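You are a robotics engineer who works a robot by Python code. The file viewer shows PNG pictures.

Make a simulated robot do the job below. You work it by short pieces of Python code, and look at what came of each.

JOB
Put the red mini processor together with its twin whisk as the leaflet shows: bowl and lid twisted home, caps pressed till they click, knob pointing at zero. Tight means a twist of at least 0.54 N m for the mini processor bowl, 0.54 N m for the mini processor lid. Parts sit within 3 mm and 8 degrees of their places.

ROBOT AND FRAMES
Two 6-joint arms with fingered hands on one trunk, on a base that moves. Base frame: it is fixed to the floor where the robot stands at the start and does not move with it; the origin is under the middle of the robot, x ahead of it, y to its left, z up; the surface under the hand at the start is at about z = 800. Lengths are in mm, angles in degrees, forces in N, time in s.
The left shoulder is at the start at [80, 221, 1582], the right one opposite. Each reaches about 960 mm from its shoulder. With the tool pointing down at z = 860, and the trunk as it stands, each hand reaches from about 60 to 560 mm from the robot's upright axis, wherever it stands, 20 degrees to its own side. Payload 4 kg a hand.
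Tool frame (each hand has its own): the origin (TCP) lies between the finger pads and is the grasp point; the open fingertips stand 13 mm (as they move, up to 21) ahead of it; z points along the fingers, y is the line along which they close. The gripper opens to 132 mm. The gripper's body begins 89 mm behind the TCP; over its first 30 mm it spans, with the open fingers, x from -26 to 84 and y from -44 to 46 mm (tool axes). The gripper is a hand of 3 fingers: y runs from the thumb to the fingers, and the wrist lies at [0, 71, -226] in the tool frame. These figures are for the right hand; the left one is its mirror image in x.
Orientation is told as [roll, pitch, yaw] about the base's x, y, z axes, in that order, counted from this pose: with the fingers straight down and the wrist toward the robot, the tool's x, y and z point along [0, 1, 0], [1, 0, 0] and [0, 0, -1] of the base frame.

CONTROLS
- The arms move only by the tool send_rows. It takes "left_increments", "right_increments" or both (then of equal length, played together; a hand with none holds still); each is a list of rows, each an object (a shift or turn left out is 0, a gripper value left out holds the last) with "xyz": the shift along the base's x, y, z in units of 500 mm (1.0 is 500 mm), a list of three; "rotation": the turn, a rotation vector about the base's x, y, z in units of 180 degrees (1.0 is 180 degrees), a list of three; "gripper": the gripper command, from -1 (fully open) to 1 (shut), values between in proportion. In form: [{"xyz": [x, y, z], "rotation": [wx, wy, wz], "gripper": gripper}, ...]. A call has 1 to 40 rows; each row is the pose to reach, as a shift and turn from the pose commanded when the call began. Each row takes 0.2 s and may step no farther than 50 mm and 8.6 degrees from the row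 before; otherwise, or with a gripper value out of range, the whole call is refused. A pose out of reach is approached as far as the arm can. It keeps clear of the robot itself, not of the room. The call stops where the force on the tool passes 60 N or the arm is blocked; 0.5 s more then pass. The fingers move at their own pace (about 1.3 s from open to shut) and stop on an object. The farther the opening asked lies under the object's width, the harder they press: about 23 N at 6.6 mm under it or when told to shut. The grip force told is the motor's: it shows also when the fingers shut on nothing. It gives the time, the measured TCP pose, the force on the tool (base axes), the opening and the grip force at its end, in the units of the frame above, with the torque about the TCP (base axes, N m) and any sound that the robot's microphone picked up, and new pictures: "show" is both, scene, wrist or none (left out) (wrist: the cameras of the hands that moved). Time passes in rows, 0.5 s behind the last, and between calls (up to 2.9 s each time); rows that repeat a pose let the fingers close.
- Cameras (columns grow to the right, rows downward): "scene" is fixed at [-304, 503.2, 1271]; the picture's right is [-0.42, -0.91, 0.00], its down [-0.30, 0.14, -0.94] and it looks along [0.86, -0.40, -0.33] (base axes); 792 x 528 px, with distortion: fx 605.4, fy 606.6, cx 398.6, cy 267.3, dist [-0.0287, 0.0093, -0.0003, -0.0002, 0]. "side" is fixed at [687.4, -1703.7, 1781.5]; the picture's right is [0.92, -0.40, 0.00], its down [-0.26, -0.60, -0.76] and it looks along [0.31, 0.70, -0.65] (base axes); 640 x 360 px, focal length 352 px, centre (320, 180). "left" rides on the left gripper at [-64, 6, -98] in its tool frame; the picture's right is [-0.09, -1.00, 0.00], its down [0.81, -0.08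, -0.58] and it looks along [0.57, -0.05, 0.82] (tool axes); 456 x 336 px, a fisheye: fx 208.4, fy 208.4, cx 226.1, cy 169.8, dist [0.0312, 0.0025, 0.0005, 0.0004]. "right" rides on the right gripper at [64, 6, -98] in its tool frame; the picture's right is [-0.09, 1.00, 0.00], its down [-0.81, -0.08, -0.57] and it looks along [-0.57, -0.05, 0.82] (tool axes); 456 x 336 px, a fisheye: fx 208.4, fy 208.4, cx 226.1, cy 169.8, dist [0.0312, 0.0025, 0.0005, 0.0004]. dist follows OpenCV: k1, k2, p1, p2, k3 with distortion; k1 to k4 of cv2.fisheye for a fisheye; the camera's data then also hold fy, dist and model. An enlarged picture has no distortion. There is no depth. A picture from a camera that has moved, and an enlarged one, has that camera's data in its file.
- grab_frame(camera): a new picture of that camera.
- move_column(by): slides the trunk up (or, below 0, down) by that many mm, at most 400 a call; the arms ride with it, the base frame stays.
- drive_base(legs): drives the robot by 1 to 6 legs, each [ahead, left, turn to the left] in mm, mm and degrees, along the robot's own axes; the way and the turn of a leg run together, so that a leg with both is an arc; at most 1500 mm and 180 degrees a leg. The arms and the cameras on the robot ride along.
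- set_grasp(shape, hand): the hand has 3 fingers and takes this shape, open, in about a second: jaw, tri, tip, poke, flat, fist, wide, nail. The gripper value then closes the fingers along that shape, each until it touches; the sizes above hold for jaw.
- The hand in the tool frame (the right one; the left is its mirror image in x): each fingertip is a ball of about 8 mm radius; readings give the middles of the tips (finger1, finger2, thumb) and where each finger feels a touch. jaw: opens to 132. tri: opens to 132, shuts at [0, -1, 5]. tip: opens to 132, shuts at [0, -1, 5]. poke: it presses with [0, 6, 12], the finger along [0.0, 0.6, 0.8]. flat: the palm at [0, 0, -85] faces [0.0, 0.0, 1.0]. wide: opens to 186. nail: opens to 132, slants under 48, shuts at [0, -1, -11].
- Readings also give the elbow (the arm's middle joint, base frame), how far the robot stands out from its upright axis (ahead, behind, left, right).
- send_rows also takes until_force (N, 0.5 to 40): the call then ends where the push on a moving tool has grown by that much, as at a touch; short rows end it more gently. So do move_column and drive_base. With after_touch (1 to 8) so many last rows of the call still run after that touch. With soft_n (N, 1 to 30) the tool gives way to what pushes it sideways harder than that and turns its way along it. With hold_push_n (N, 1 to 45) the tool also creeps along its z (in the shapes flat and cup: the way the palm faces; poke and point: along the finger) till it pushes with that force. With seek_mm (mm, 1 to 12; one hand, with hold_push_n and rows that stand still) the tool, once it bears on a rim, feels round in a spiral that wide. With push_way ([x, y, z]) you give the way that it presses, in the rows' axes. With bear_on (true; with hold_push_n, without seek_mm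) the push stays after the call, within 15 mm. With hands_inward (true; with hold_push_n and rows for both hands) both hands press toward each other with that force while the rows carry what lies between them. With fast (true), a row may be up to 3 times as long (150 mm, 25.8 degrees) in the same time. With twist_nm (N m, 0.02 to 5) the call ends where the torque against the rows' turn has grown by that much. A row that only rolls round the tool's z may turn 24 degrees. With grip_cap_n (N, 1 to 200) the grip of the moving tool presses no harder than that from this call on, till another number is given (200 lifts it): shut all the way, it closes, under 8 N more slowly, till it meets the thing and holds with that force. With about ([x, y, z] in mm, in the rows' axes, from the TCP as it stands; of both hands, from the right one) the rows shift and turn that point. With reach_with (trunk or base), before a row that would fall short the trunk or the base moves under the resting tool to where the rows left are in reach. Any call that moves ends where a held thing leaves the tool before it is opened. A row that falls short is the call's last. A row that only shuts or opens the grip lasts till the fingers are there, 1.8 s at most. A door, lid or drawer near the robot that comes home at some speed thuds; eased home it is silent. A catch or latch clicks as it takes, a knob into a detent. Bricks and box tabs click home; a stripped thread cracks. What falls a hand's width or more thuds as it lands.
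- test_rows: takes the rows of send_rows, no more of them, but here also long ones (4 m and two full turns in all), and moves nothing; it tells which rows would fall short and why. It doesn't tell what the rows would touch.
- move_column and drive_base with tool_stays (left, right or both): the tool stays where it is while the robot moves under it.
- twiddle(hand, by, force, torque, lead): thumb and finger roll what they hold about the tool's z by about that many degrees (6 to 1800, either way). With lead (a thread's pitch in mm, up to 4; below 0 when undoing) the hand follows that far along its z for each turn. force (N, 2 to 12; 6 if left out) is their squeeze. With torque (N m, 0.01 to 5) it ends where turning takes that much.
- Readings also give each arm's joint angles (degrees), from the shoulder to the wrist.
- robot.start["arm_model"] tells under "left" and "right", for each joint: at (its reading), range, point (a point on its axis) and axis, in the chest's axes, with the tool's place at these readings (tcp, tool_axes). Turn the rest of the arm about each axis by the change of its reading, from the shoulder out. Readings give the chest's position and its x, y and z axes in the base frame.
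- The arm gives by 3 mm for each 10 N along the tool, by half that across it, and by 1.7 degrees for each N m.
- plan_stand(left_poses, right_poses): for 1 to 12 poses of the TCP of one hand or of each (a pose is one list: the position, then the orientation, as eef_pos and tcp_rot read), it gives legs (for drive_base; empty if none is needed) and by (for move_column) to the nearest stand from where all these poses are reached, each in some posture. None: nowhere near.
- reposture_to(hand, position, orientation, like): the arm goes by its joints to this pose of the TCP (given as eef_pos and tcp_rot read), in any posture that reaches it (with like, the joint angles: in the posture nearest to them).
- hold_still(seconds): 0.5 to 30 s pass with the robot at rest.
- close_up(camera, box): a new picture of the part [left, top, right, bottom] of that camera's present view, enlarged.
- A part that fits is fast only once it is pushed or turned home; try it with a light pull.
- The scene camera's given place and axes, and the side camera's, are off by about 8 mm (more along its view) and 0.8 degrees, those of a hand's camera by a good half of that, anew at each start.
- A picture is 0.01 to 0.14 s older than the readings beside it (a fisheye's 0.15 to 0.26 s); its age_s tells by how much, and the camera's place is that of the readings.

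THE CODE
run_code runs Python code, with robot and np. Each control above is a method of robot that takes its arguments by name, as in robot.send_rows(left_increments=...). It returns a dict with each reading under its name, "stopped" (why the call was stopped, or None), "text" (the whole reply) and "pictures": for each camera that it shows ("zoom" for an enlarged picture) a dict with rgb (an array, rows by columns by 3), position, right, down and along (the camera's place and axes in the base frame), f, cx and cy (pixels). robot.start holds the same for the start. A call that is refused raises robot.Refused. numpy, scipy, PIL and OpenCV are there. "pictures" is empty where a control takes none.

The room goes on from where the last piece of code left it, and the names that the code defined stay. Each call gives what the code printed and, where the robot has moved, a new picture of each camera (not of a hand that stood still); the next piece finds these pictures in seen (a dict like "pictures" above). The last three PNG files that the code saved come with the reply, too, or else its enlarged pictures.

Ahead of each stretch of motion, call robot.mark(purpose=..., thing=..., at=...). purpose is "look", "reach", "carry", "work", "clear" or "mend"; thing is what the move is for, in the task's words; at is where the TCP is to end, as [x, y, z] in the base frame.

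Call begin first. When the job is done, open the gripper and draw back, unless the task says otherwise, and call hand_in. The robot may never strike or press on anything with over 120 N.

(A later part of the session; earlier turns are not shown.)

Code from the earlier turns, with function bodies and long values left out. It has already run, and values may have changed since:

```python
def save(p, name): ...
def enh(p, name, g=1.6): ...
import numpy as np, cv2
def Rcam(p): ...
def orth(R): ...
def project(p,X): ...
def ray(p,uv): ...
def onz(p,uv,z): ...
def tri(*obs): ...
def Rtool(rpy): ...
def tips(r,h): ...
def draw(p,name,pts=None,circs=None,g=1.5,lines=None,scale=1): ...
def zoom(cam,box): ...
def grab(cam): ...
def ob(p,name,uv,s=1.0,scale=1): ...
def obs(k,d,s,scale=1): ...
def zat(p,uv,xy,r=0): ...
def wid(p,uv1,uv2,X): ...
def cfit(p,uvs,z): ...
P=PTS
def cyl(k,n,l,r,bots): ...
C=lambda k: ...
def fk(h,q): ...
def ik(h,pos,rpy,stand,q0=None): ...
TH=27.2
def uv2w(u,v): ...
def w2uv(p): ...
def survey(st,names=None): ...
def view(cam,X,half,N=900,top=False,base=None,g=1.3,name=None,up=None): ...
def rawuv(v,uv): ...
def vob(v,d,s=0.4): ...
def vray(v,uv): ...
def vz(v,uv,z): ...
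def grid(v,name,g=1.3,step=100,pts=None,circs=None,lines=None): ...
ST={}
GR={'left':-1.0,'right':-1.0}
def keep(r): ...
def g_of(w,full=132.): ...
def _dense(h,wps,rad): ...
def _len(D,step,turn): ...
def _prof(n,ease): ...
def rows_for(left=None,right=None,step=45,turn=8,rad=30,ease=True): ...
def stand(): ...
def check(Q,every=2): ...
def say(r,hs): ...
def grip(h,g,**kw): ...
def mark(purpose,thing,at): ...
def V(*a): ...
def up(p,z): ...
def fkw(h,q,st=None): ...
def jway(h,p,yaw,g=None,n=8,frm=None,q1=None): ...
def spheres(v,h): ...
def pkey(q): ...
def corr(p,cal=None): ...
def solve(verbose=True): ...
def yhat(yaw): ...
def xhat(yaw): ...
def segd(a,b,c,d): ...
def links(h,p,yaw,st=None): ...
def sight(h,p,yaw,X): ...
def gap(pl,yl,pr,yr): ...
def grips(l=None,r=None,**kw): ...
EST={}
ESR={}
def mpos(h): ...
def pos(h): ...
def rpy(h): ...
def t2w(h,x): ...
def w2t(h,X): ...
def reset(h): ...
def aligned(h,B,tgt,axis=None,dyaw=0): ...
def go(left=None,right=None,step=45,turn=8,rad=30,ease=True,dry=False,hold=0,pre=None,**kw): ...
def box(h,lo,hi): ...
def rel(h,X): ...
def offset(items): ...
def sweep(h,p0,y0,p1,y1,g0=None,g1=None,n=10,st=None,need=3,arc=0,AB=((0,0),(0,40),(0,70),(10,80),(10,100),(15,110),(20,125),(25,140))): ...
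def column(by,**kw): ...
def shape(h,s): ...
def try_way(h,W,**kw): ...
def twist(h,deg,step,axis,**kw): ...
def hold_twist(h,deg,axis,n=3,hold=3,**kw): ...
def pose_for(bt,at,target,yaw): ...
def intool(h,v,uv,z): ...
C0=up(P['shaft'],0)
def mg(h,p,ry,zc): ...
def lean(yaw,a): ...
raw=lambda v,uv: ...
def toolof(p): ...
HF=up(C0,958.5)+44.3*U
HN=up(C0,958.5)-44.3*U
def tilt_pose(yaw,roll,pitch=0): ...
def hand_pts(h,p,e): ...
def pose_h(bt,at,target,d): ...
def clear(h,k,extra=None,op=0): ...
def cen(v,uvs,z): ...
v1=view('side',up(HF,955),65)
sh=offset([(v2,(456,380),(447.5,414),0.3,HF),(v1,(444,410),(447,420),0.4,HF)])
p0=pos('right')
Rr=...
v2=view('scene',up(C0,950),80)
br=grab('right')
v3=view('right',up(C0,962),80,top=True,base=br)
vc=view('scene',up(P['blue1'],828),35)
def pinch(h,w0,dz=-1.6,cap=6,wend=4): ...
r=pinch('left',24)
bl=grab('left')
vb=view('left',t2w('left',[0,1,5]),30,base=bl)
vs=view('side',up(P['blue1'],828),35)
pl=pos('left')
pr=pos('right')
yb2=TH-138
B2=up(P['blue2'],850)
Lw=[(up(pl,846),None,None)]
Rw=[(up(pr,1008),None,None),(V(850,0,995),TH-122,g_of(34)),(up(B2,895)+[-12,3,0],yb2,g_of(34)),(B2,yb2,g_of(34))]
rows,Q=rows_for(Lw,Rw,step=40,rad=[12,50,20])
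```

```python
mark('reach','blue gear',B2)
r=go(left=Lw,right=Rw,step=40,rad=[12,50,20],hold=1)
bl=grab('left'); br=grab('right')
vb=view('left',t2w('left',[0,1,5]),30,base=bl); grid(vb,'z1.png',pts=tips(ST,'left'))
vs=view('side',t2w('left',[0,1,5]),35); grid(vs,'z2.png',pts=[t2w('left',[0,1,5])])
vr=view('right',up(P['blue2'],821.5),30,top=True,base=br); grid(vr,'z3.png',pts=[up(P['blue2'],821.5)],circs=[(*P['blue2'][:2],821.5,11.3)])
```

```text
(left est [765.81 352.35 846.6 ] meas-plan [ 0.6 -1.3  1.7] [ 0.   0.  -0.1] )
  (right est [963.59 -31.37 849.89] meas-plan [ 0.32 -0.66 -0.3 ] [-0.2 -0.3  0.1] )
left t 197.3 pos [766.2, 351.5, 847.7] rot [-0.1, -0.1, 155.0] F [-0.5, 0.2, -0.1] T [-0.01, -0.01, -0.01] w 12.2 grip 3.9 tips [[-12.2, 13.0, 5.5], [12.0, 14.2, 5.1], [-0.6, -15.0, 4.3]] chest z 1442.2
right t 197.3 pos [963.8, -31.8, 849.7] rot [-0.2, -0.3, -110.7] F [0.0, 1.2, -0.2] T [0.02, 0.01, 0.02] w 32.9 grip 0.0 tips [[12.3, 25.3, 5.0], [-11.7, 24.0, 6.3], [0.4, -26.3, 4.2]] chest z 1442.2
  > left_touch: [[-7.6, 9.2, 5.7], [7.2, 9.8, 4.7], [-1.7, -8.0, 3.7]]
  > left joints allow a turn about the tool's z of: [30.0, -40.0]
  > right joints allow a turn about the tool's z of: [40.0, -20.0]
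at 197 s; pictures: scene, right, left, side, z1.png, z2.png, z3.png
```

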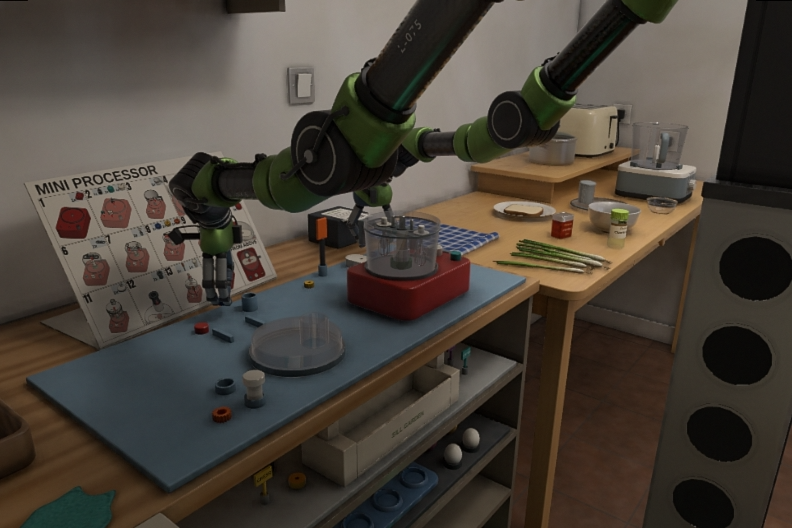

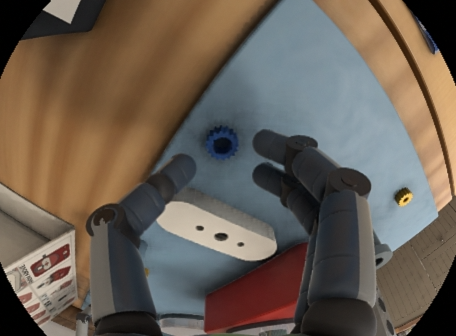

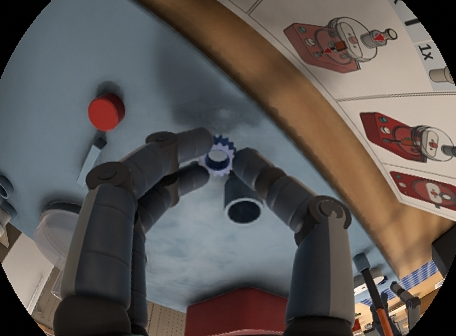

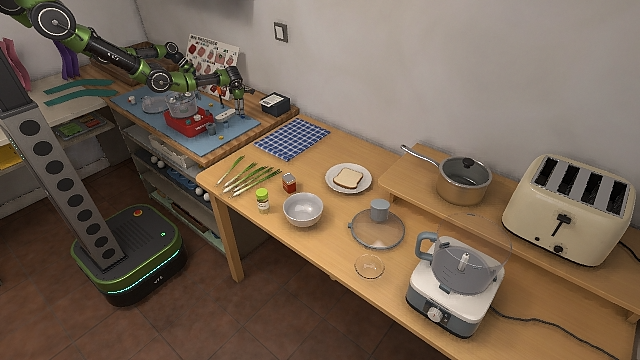

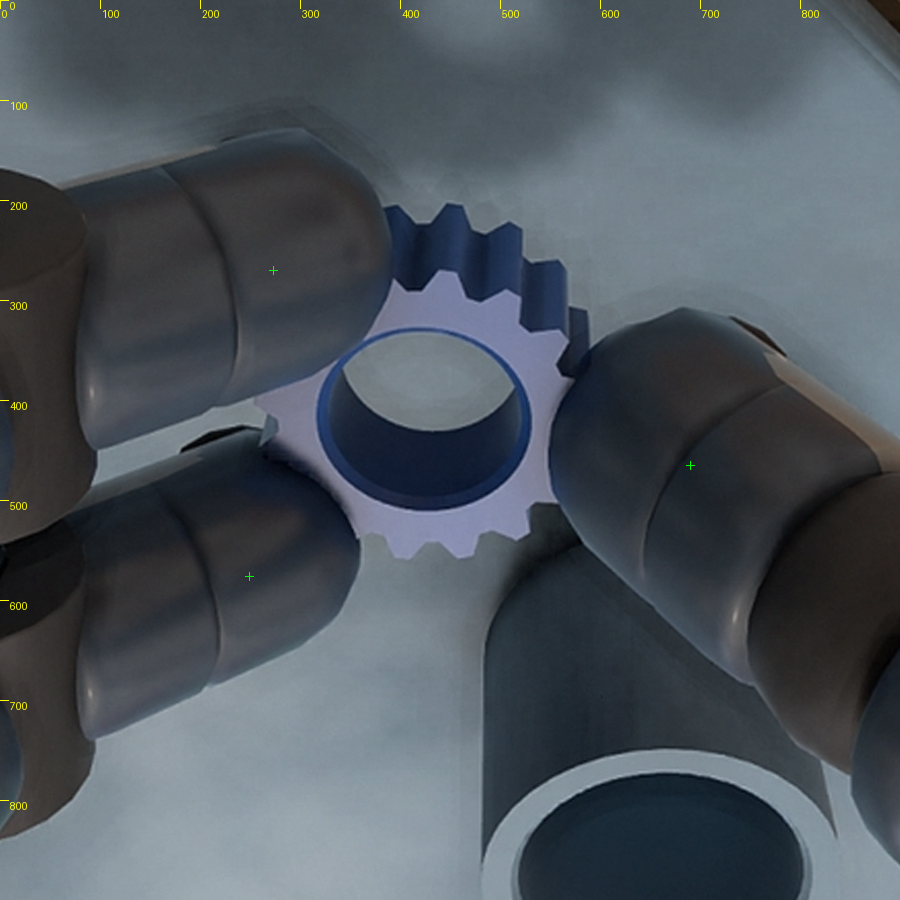

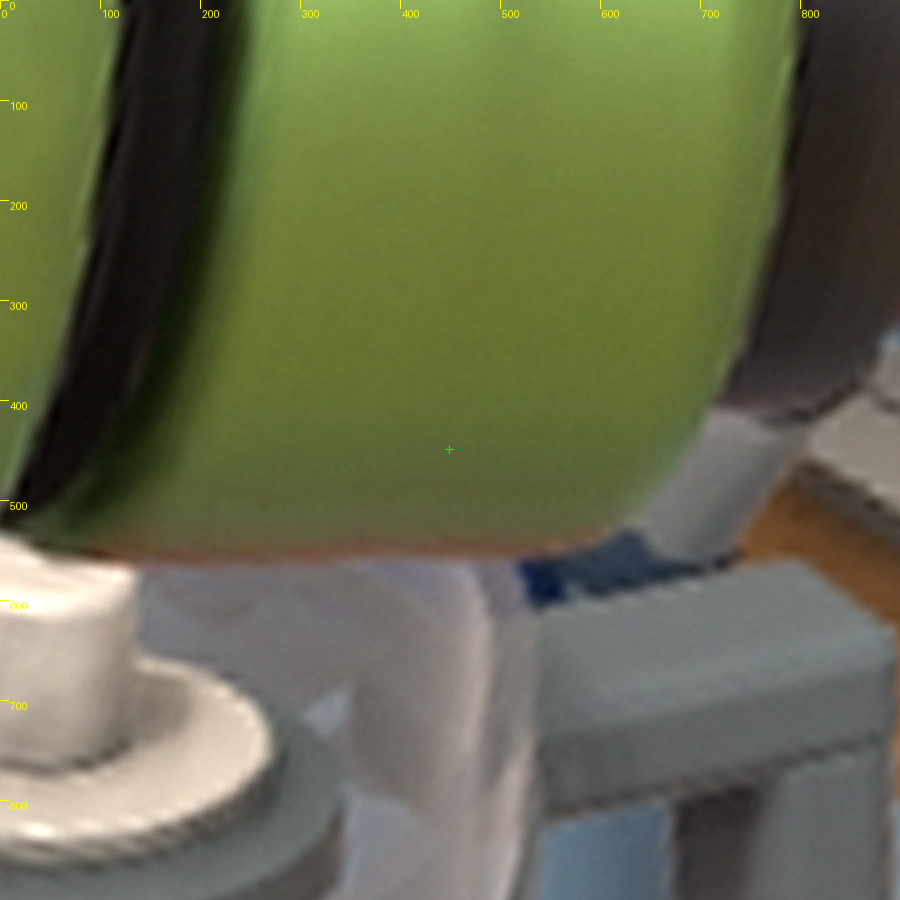

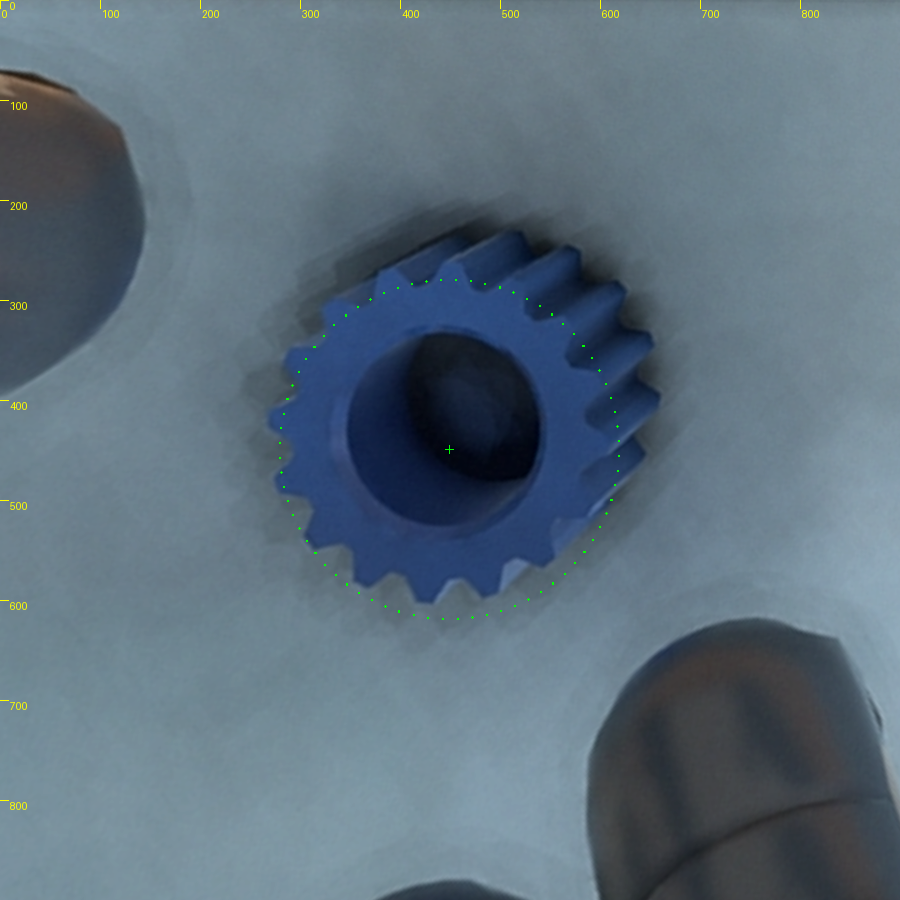

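```python
G2=vz(vr,(439,432),821.5); tr=up(G2,826.6)-2.2*yhat(yb2); print(G2)
yl=TH+85; pl=pos('left')
SN=V(647.2,5.3,973.7); SF=V(726.4,45.2,973.7)
hl=up(SN,997)-2.7*yhat(yl)
Lw=[(up(pl,885),None,None),(V(690,190,1005),TH+100,None),(up(hl,1010)+[-2,40,0],yl,None),(hl,yl,None)]
Rw=[(up(tr,843),yb2,None),(tr,yb2,None)]
go(left=Lw,right=Rw,step=34,rad=[20,50,15],dry=True)
mark('carry','blue gear',hl)
r=go(left=Lw,right=Rw,step=34,rad=[20,50,15],hold=1)
bl=grab('left')
v3=view('left',up(SN,985),35,base=bl); grid(v3,'z3.png',pts=[SN])
v2=view('scene',up(SN,980),50); grid(v2,'z2.png',pts=[SN])
v1=view('side',up(SN,980),50); grid(v1,'z1.png',pts=[SN])
```

```text
[964.2  -29.99 821.5 ]
left rows 15 joint margins [45, 43, 32, 24, 18, 17, 17, 21, 21] end q [-36.  17.   0. 101.  34. -94. 131.]
right rows 15 joint margins [38, 37, 35, 34, 32, 30, 28, 27, 27] end q [ 12.  43.   0.  29.  40. -53. 107.]
every row is in reach
left 
  (left est [648.     2.59 996.79] meas-plan [-0.62 -0.6  -0.6 ] [0.  0.  0.2] )
  (right est [965.34 -27.85 826.53] meas-plan [ 1.02  0.23 -0.2 ] [-0.2 -0.2  0.1] )
left t 201.9 pos [647.6, 2.2, 996.4] rot [0.0, 0.0, 112.4] F [-0.3, -0.5, -0.3] T [0.02, 0.03, 0.04] w 10.3 grip 4.2 tips [[-12.2, 12.4, 4.7], [12.2, 12.9, 4.5], [-0.6, -15.0, 4.3]] chest z 1440.5
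right t 201.9 pos [966.0, -27.7, 826.4] rot [-0.2, -0.2, -110.7] F [0.2, -0.4, 2.8] T [0.07, -0.01, 0.0] w 32.2 grip 0.0 tips [[11.6, 24.4, 5.0], [-11.8, 24.6, 5.3], [-0.7, -25.3, 2.7]] chest z 1440.5
  > left_touch: [[-7.2, 8.7, 4.8], [6.8, 9.5, 5.0], [-1.1, -7.5, 5.1]]
  > right_touch: [-, -, [0.4, -27.8, 15.4]]
  > left joints allow a turn about the tool's z of: [40.0, -40.0]
  > right joints allow a turn about the tool's z of: [40.0, -10.0]
at 202 s; pictures: scene, right, left, side, z3.png, z2.png, z1.png
```

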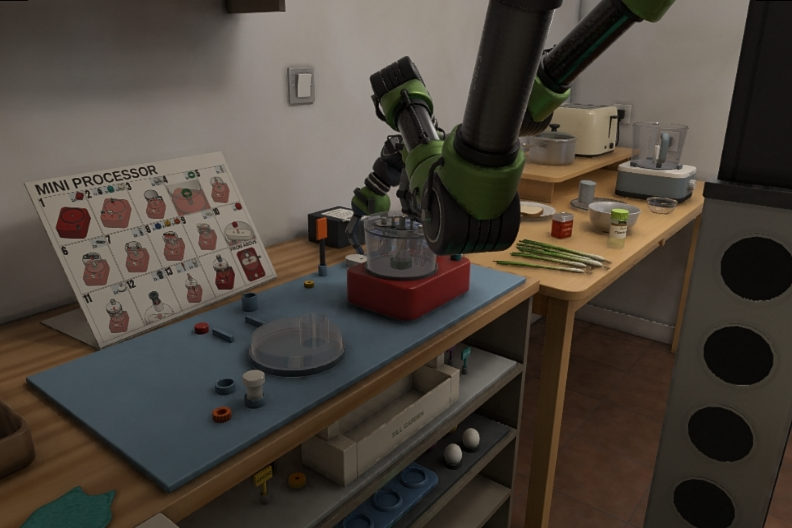

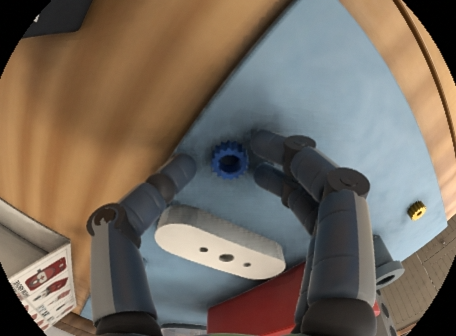

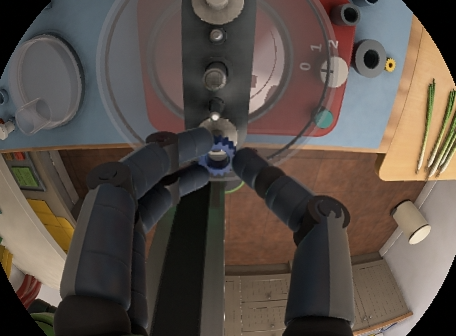

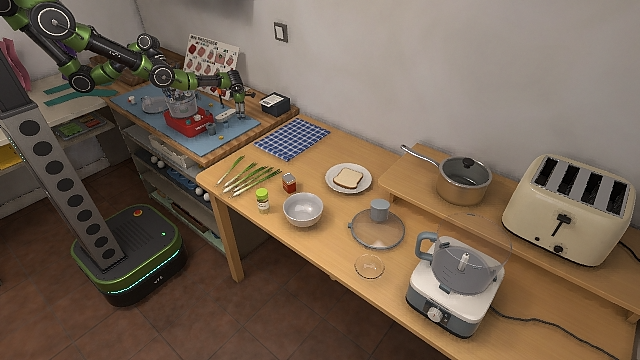

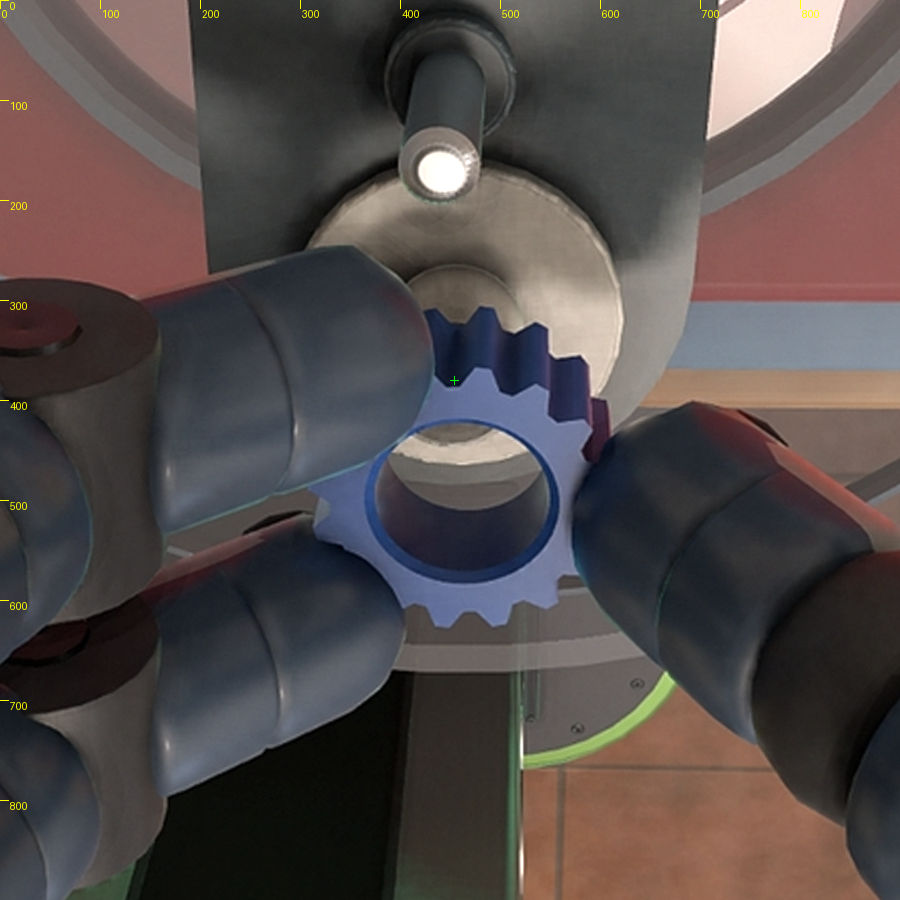

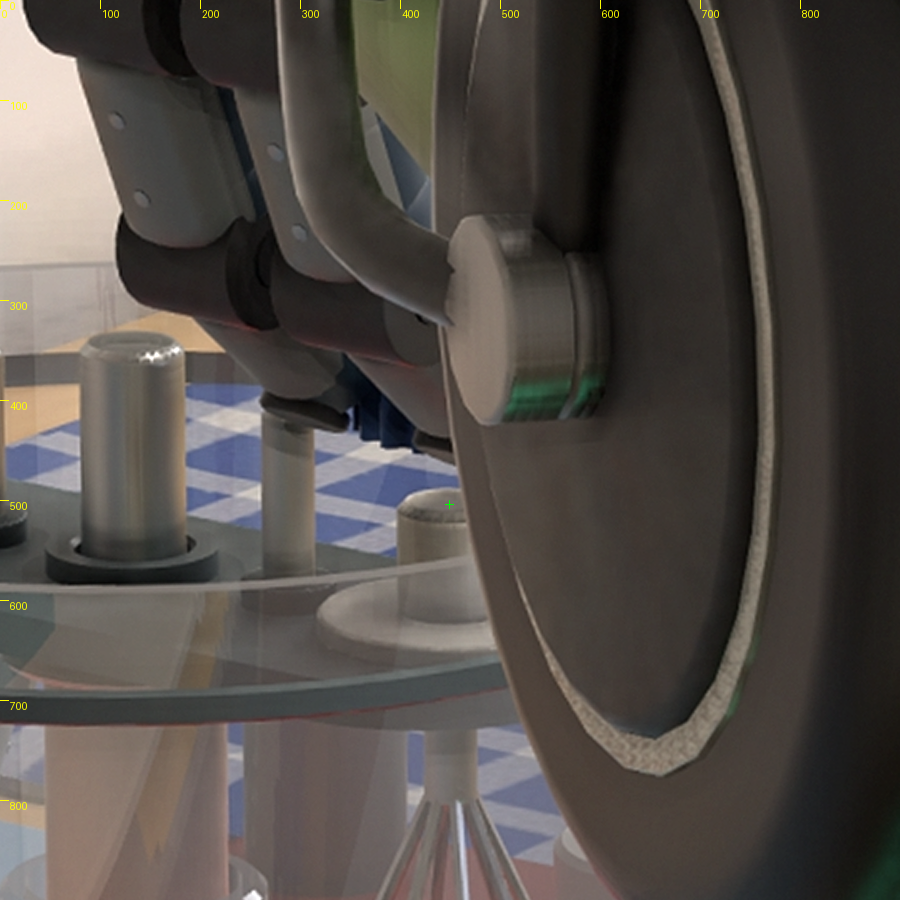

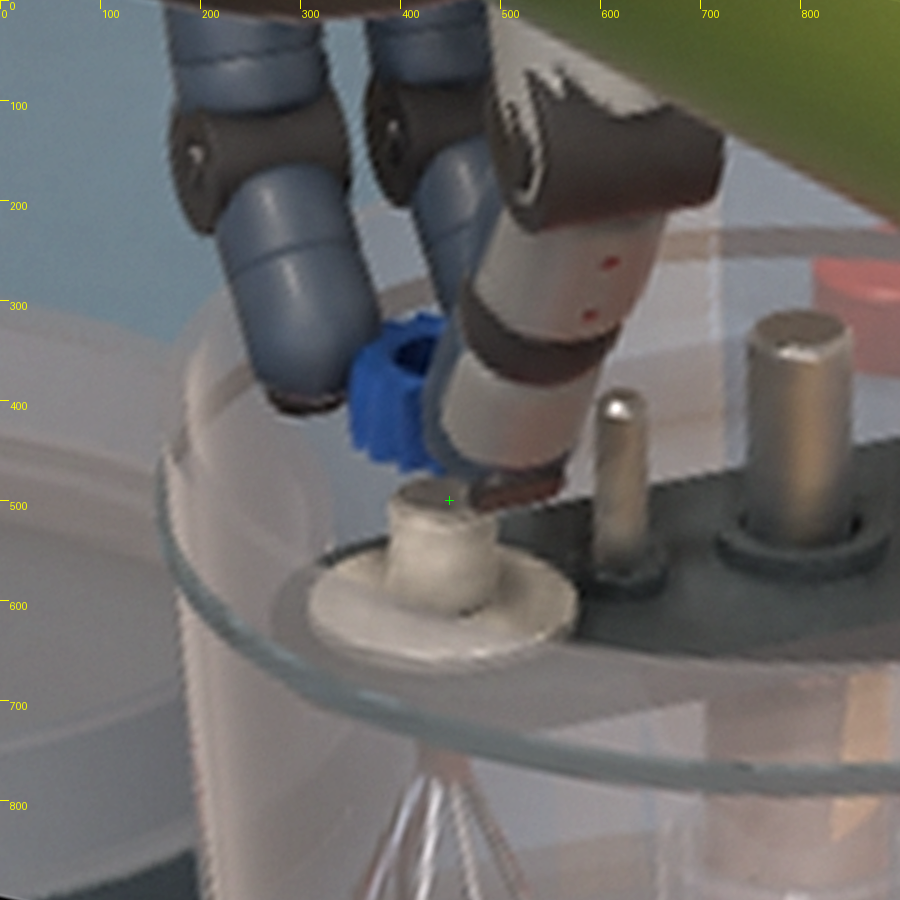

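```python
p1=pos('left')+[-1.0,0.55,0]
mark('carry','blue gear',up(p1,977))
r=go(left=[(up(p1,993),None,None),(up(p1,977),None,None)],step=4.5,rad=1,ease=False,until_force=3.5)
bl=grab('left')
v3=view('left',up(SN,972),35,base=bl); grid(v3,'z3.png',pts=[SN])
v2=view('scene',up(SN,975),50); grid(v2,'z2.png',pts=[SN])
v1=view('side',up(SN,975),50); grid(v1,'z1.png',pts=[SN])
```

```text
(left est [647.7    3.51 976.93] meas-plan [ 2.    1.06 -0.2 ] [0.   0.   0.13] )
left t 203.5 pos [649.0, 4.2, 976.8] rot [0.0, 0.0, 112.4] F [0.1, -0.3, 0.2] T [-0.04, 0.02, 0.0] w 10.3 grip 4.0 tips [[-12.2, 12.4, 4.7], [12.2, 12.9, 4.5], [-0.6, -15.0, 4.3]] chest z 1440.5
  > left_touch: [[-8.2, 8.6, 4.7], [6.8, 9.9, 5.7], [-0.6, -8.7, 5.8]]
  > right_touch: [-, [-10.0, 24.2, 15.1], [1.8, -28.0, 14.0]]
  > left joints allow a turn about the tool's z of: [40.0, -40.0]
at 203 s; pictures: scene, left, side, z3.png, z2.png, z1.png
```

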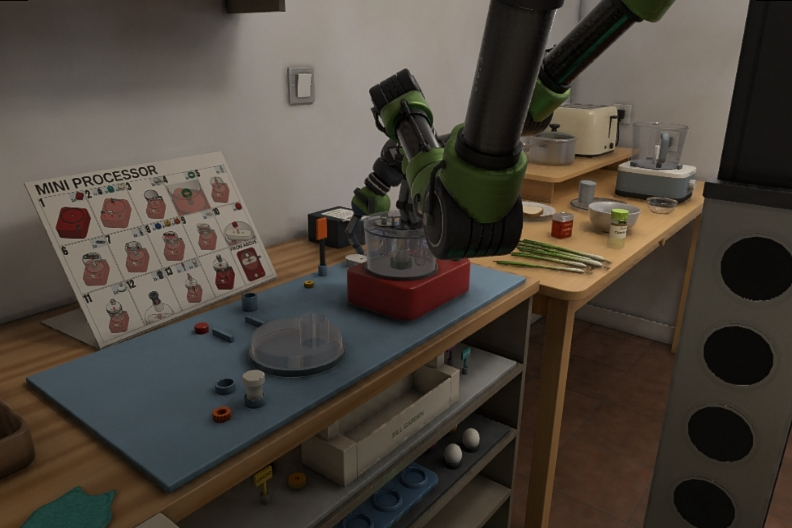

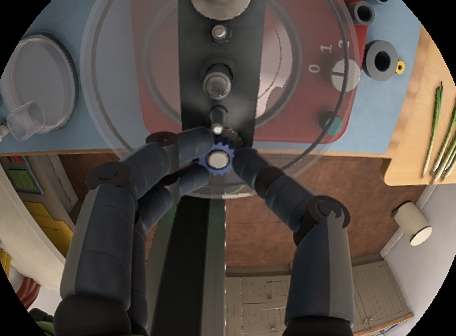

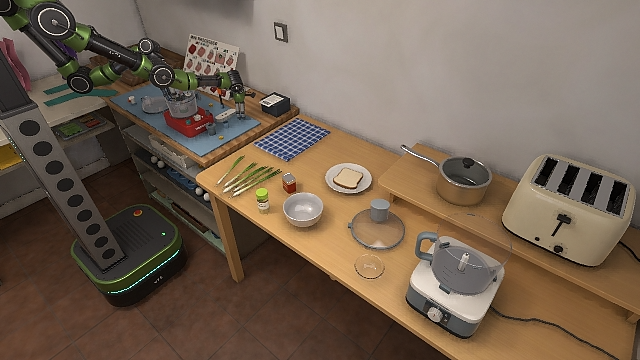

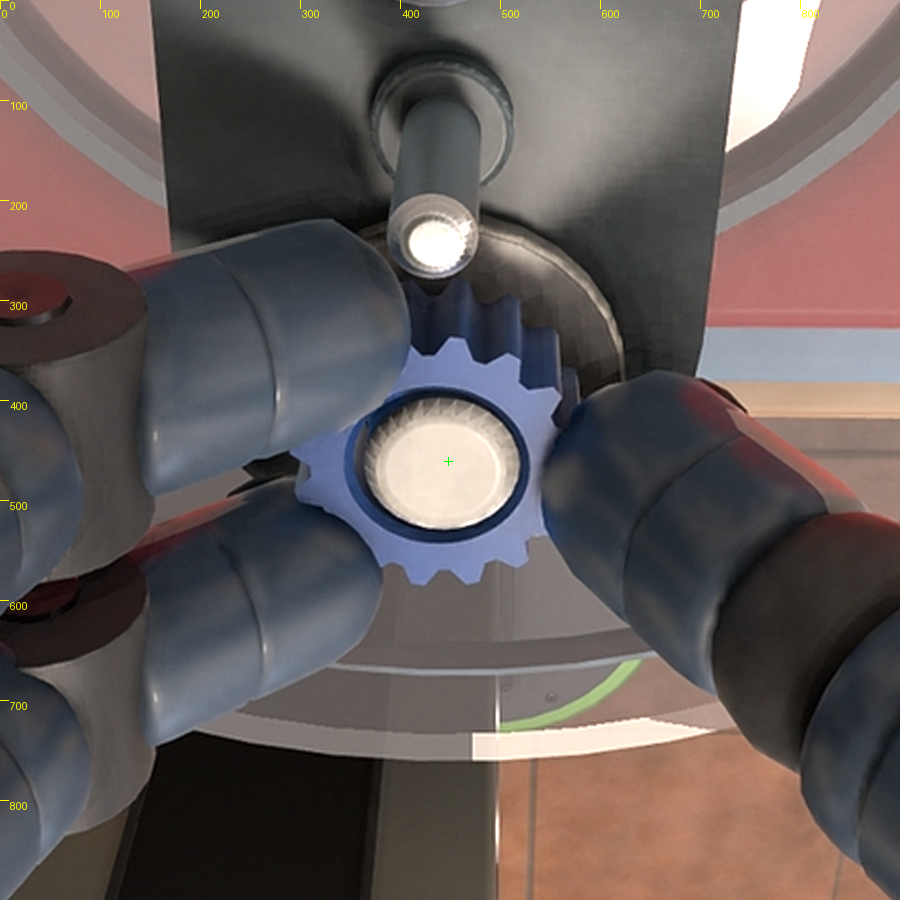

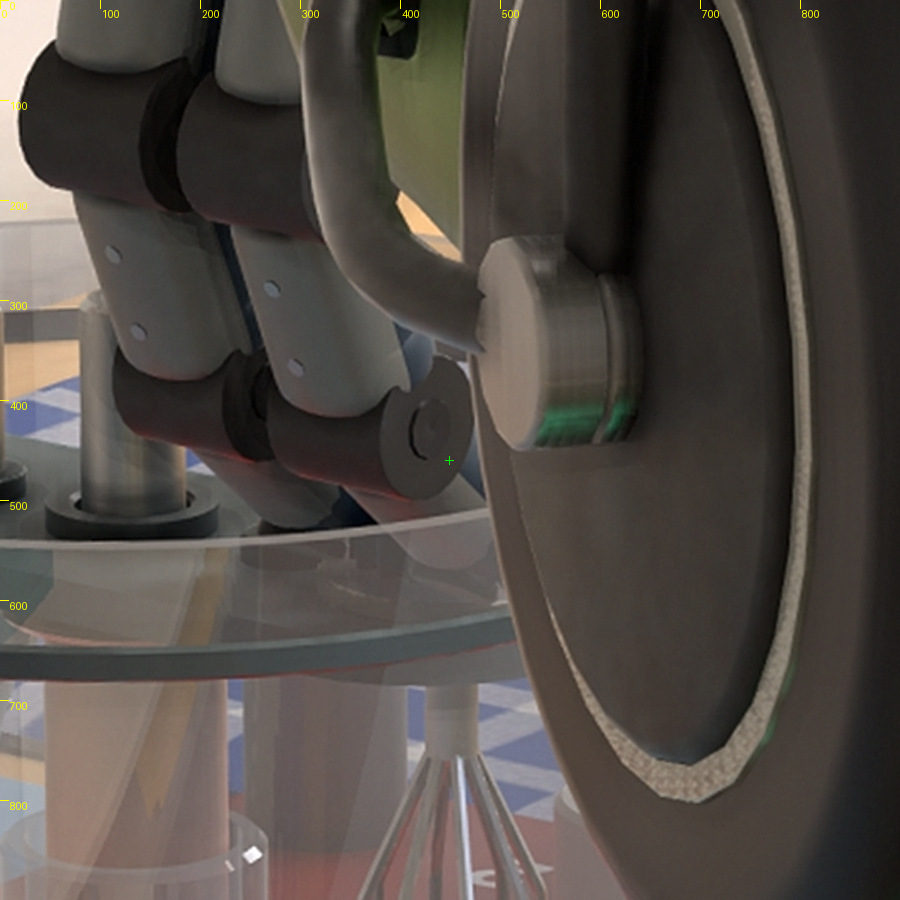

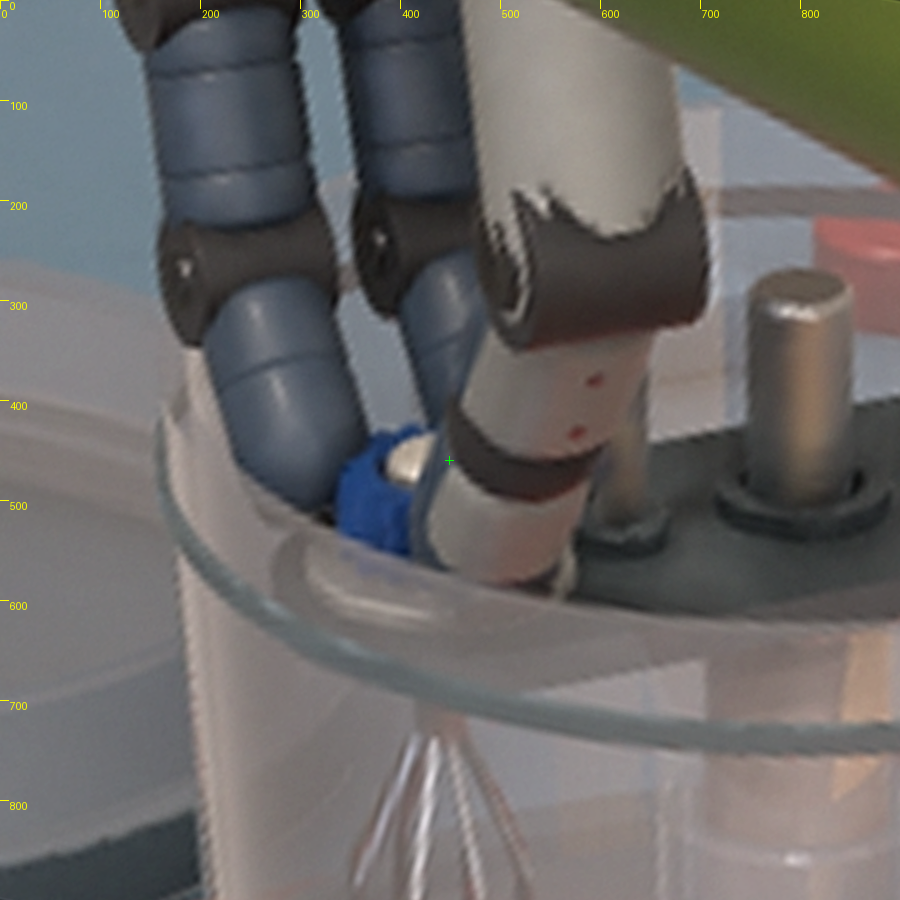

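```python
for n in('yel1','orange','yel2'):
    for h,rys in(('left',(60,80,100,120,135,150)),('right',(-90,-105,-120,-135))):
        print(n,h,[(ry,)+tuple(np.round(ik(h,up(P[n],825),[0,0,TH+ry],stand())[1:],0)) for ry in rys])
mark('reach','blue gear',pos('right'))
Rr=[dict(xyz=[0,0,-0.5/500],gripper=g_of(24))]+[dict(xyz=[0,0,-1.0/500],gripper=g_of(4))]*4
Lr=[dict(gripper=g_of(25))]*5
r=keep(robot.send_rows(left_increments=Lr,right_increments=Rr,grip_cap_n=5)); say(r,['left','right']); GR['left']=g_of(25); GR['right']=g_of(4); EST['right']=pos('right')+[0,0,-1]
br=grab('right'); vr=view('right',t2w('right',[0,1,5]),30,base=br); grid(vr,'z1.png',pts=tips(ST,'right'))
bl=grab('left'); v3=view('left',up(SN,972),35,base=bl); grid(v3,'z3.png',pts=[SN])
```

```text
yel1 left [(60, np.float64(45.0), np.float64(10.0)), (80, np.float64(31.0), np.float64(10.0)), (100, np.float64(17.0), np.float64(10.0)), (120, np.float64(5.0), np.float64(10.0)), (135, np.float64(0.0), np.float64(17.0)), (150, np.float64(0.0), np.float64(3.0))]
yel1 right [(-90, np.float64(5.0), np.float64(10.0)), (-105, np.float64(0.0), np.float64(26.0)), (-120, np.float64(0.0), np.float64(37.0)), (-135, np.float64(0.0), np.float64(39.0))]
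orange left [(60, np.float64(34.0), np.float64(0.0)), (80, np.float64(4.0), np.float64(0.0)), (100, np.float64(0.0), np.float64(9.0)), (120, np.float64(0.0), np.float64(21.0)), (135, np.float64(0.0), np.float64(31.0)), (150, np.float64(0.0), np.float64(41.0))]
orange right [(-90, np.float64(5.0), np.float64(10.0)), (-105, np.float64(0.0), np.float64(11.0)), (-120, np.float64(2.0), np.float64(0.0)), (-135, np.float64(0.0), np.float64(16.0))]
yel2 left [(60, np.float64(62.0), np.float64(10.0)), (80, np.float64(50.0), np.float64(10.0)), (100, np.float64(41.0), np.float64(10.0)), (120, np.float64(37.0), np.float64(9.0)), (135, np.float64(37.0), np.float64(10.0)), (150, np.float64(40.0), np.float64(10.0))]
yel2 right [(-90, np.float64(0.0), np.float64(9.0)), (-105, np.float64(0.0), np.float64(16.0)), (-120, np.float64(0.0), np.float64(25.0)), (-135, np.float64(0.0), np.float64(34.0))]
STOPPED: stopped in row 1 (right hand): the held thing left the tool; the commanded pose is now the measured one
left t 204.6 pos [649.0, 4.0, 976.7] rot [0.0, 0.0, 112.4] F [-0.9, -0.3, -0.4] T [0.0, 0.01, -0.01] w 22.4 grip 0.0 tips [[-11.7, 20.4, 5.2], [12.3, 20.0, 6.3], [0.2, -22.2, 5.1]] chest z 1440.5
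right t 204.6 pos [964.6, -27.0, 825.3] rot [-0.2, -0.3, -110.7] F [-0.2, -0.8, 1.9] T [-0.02, 0.03, -0.03] w 22.6 grip 5.3 tips [[11.6, 17.1, 3.6], [-12.3, 16.5, 3.6], [0.7, -17.2, 2.8]] chest z 1440.5
  > right_touch: [-, [-8.5, 16.2, 13.9], -]
  > left joints allow a turn about the tool's z of: [40.0, -40.0]
  > right joints allow a turn about the tool's z of: [40.0, -10.0]
  > stopped in row 1 (right hand): the held thing left the tool; the commanded pose is now the measured one
at 205 s; pictures: scene, right, left, side, z1.png, z3.png
```

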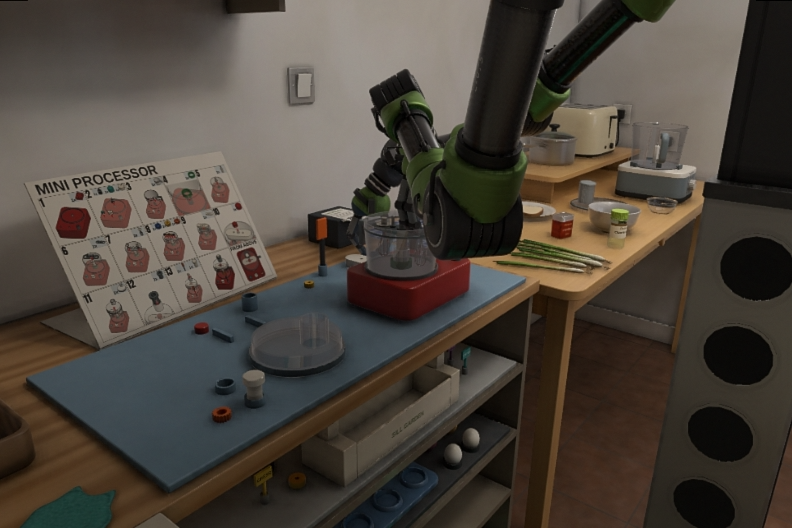

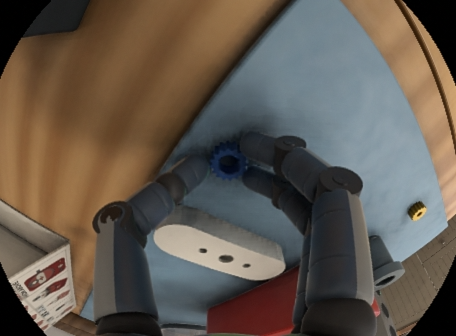

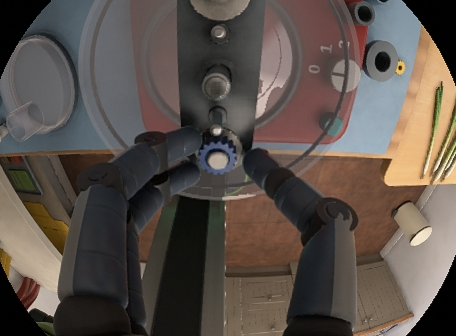

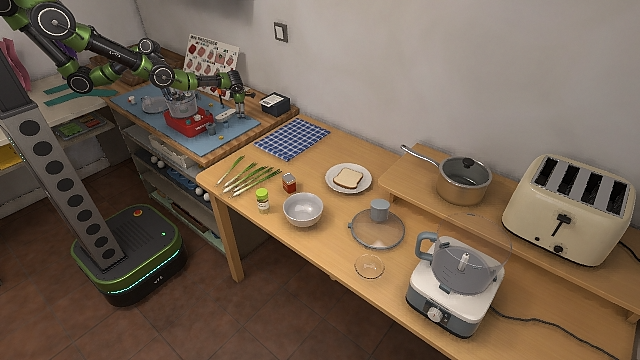

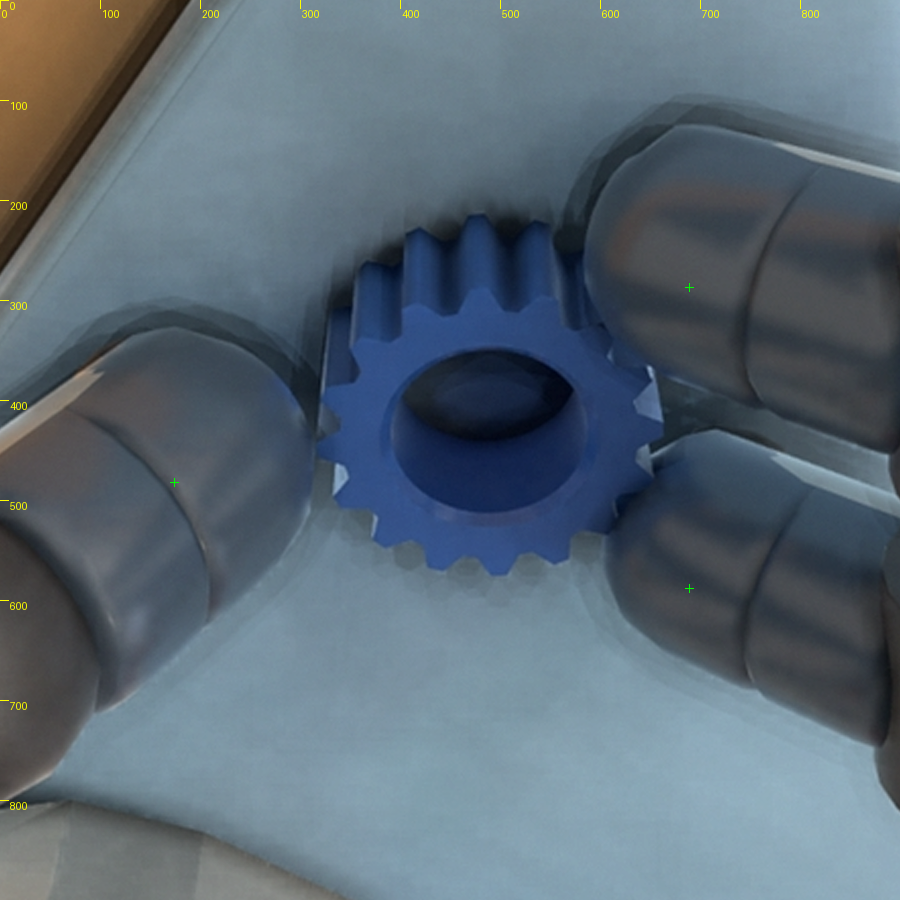

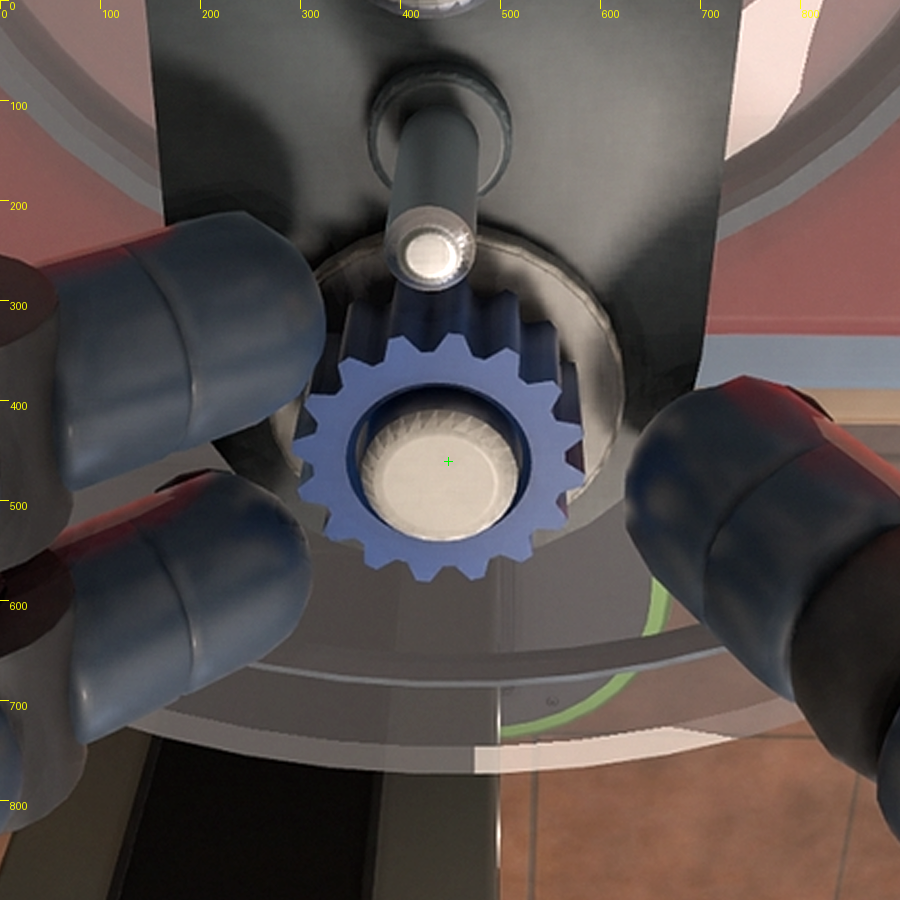

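```python
EST['right']=V(965.2,-27.6,825.5)
rows=[dict(xyz=[0,0,-0.8/500],gripper=g_of(4))]*3
r=keep(robot.send_rows(right_increments=rows,grip_cap_n=6)); say(r,['right']); EST['right']=pos('right')+[0,0,-0.8]
br=grab('right'); vr=view('right',t2w('right',[0,1,5]),30,base=br); grid(vr,'z1.png',pts=tips(ST,'right'))
vs=view('side',t2w('right',[0,1,5]),35); grid(vs,'z2.png',pts=tips(ST,'right'))
```

```text
right t 205.6 pos [965.2, -27.4, 826.1] rot [-0.2, -0.3, -110.7] F [1.2, 0.6, 1.4] T [-0.03, 0.03, 0.01] w 12.9 grip 5.8 tips [[11.8, 14.1, 4.5], [-11.7, 13.5, 5.2], [0.2, -15.1, 4.7]] chest z 1440.5
  > left_mean force: [0.18, -0.44, -0.12]
  > right_mean force: [0.04, -0.17, 2.71]
  > right_touch: [[7.2, 9.1, 5.6], [-9.3, 10.0, 8.0], [0.5, -7.7, 4.2]]
  > right joints allow a turn about the tool's z of: [40.0, -10.0]
at 206 s; pictures: scene, right, side, z1.png, z2.png
```

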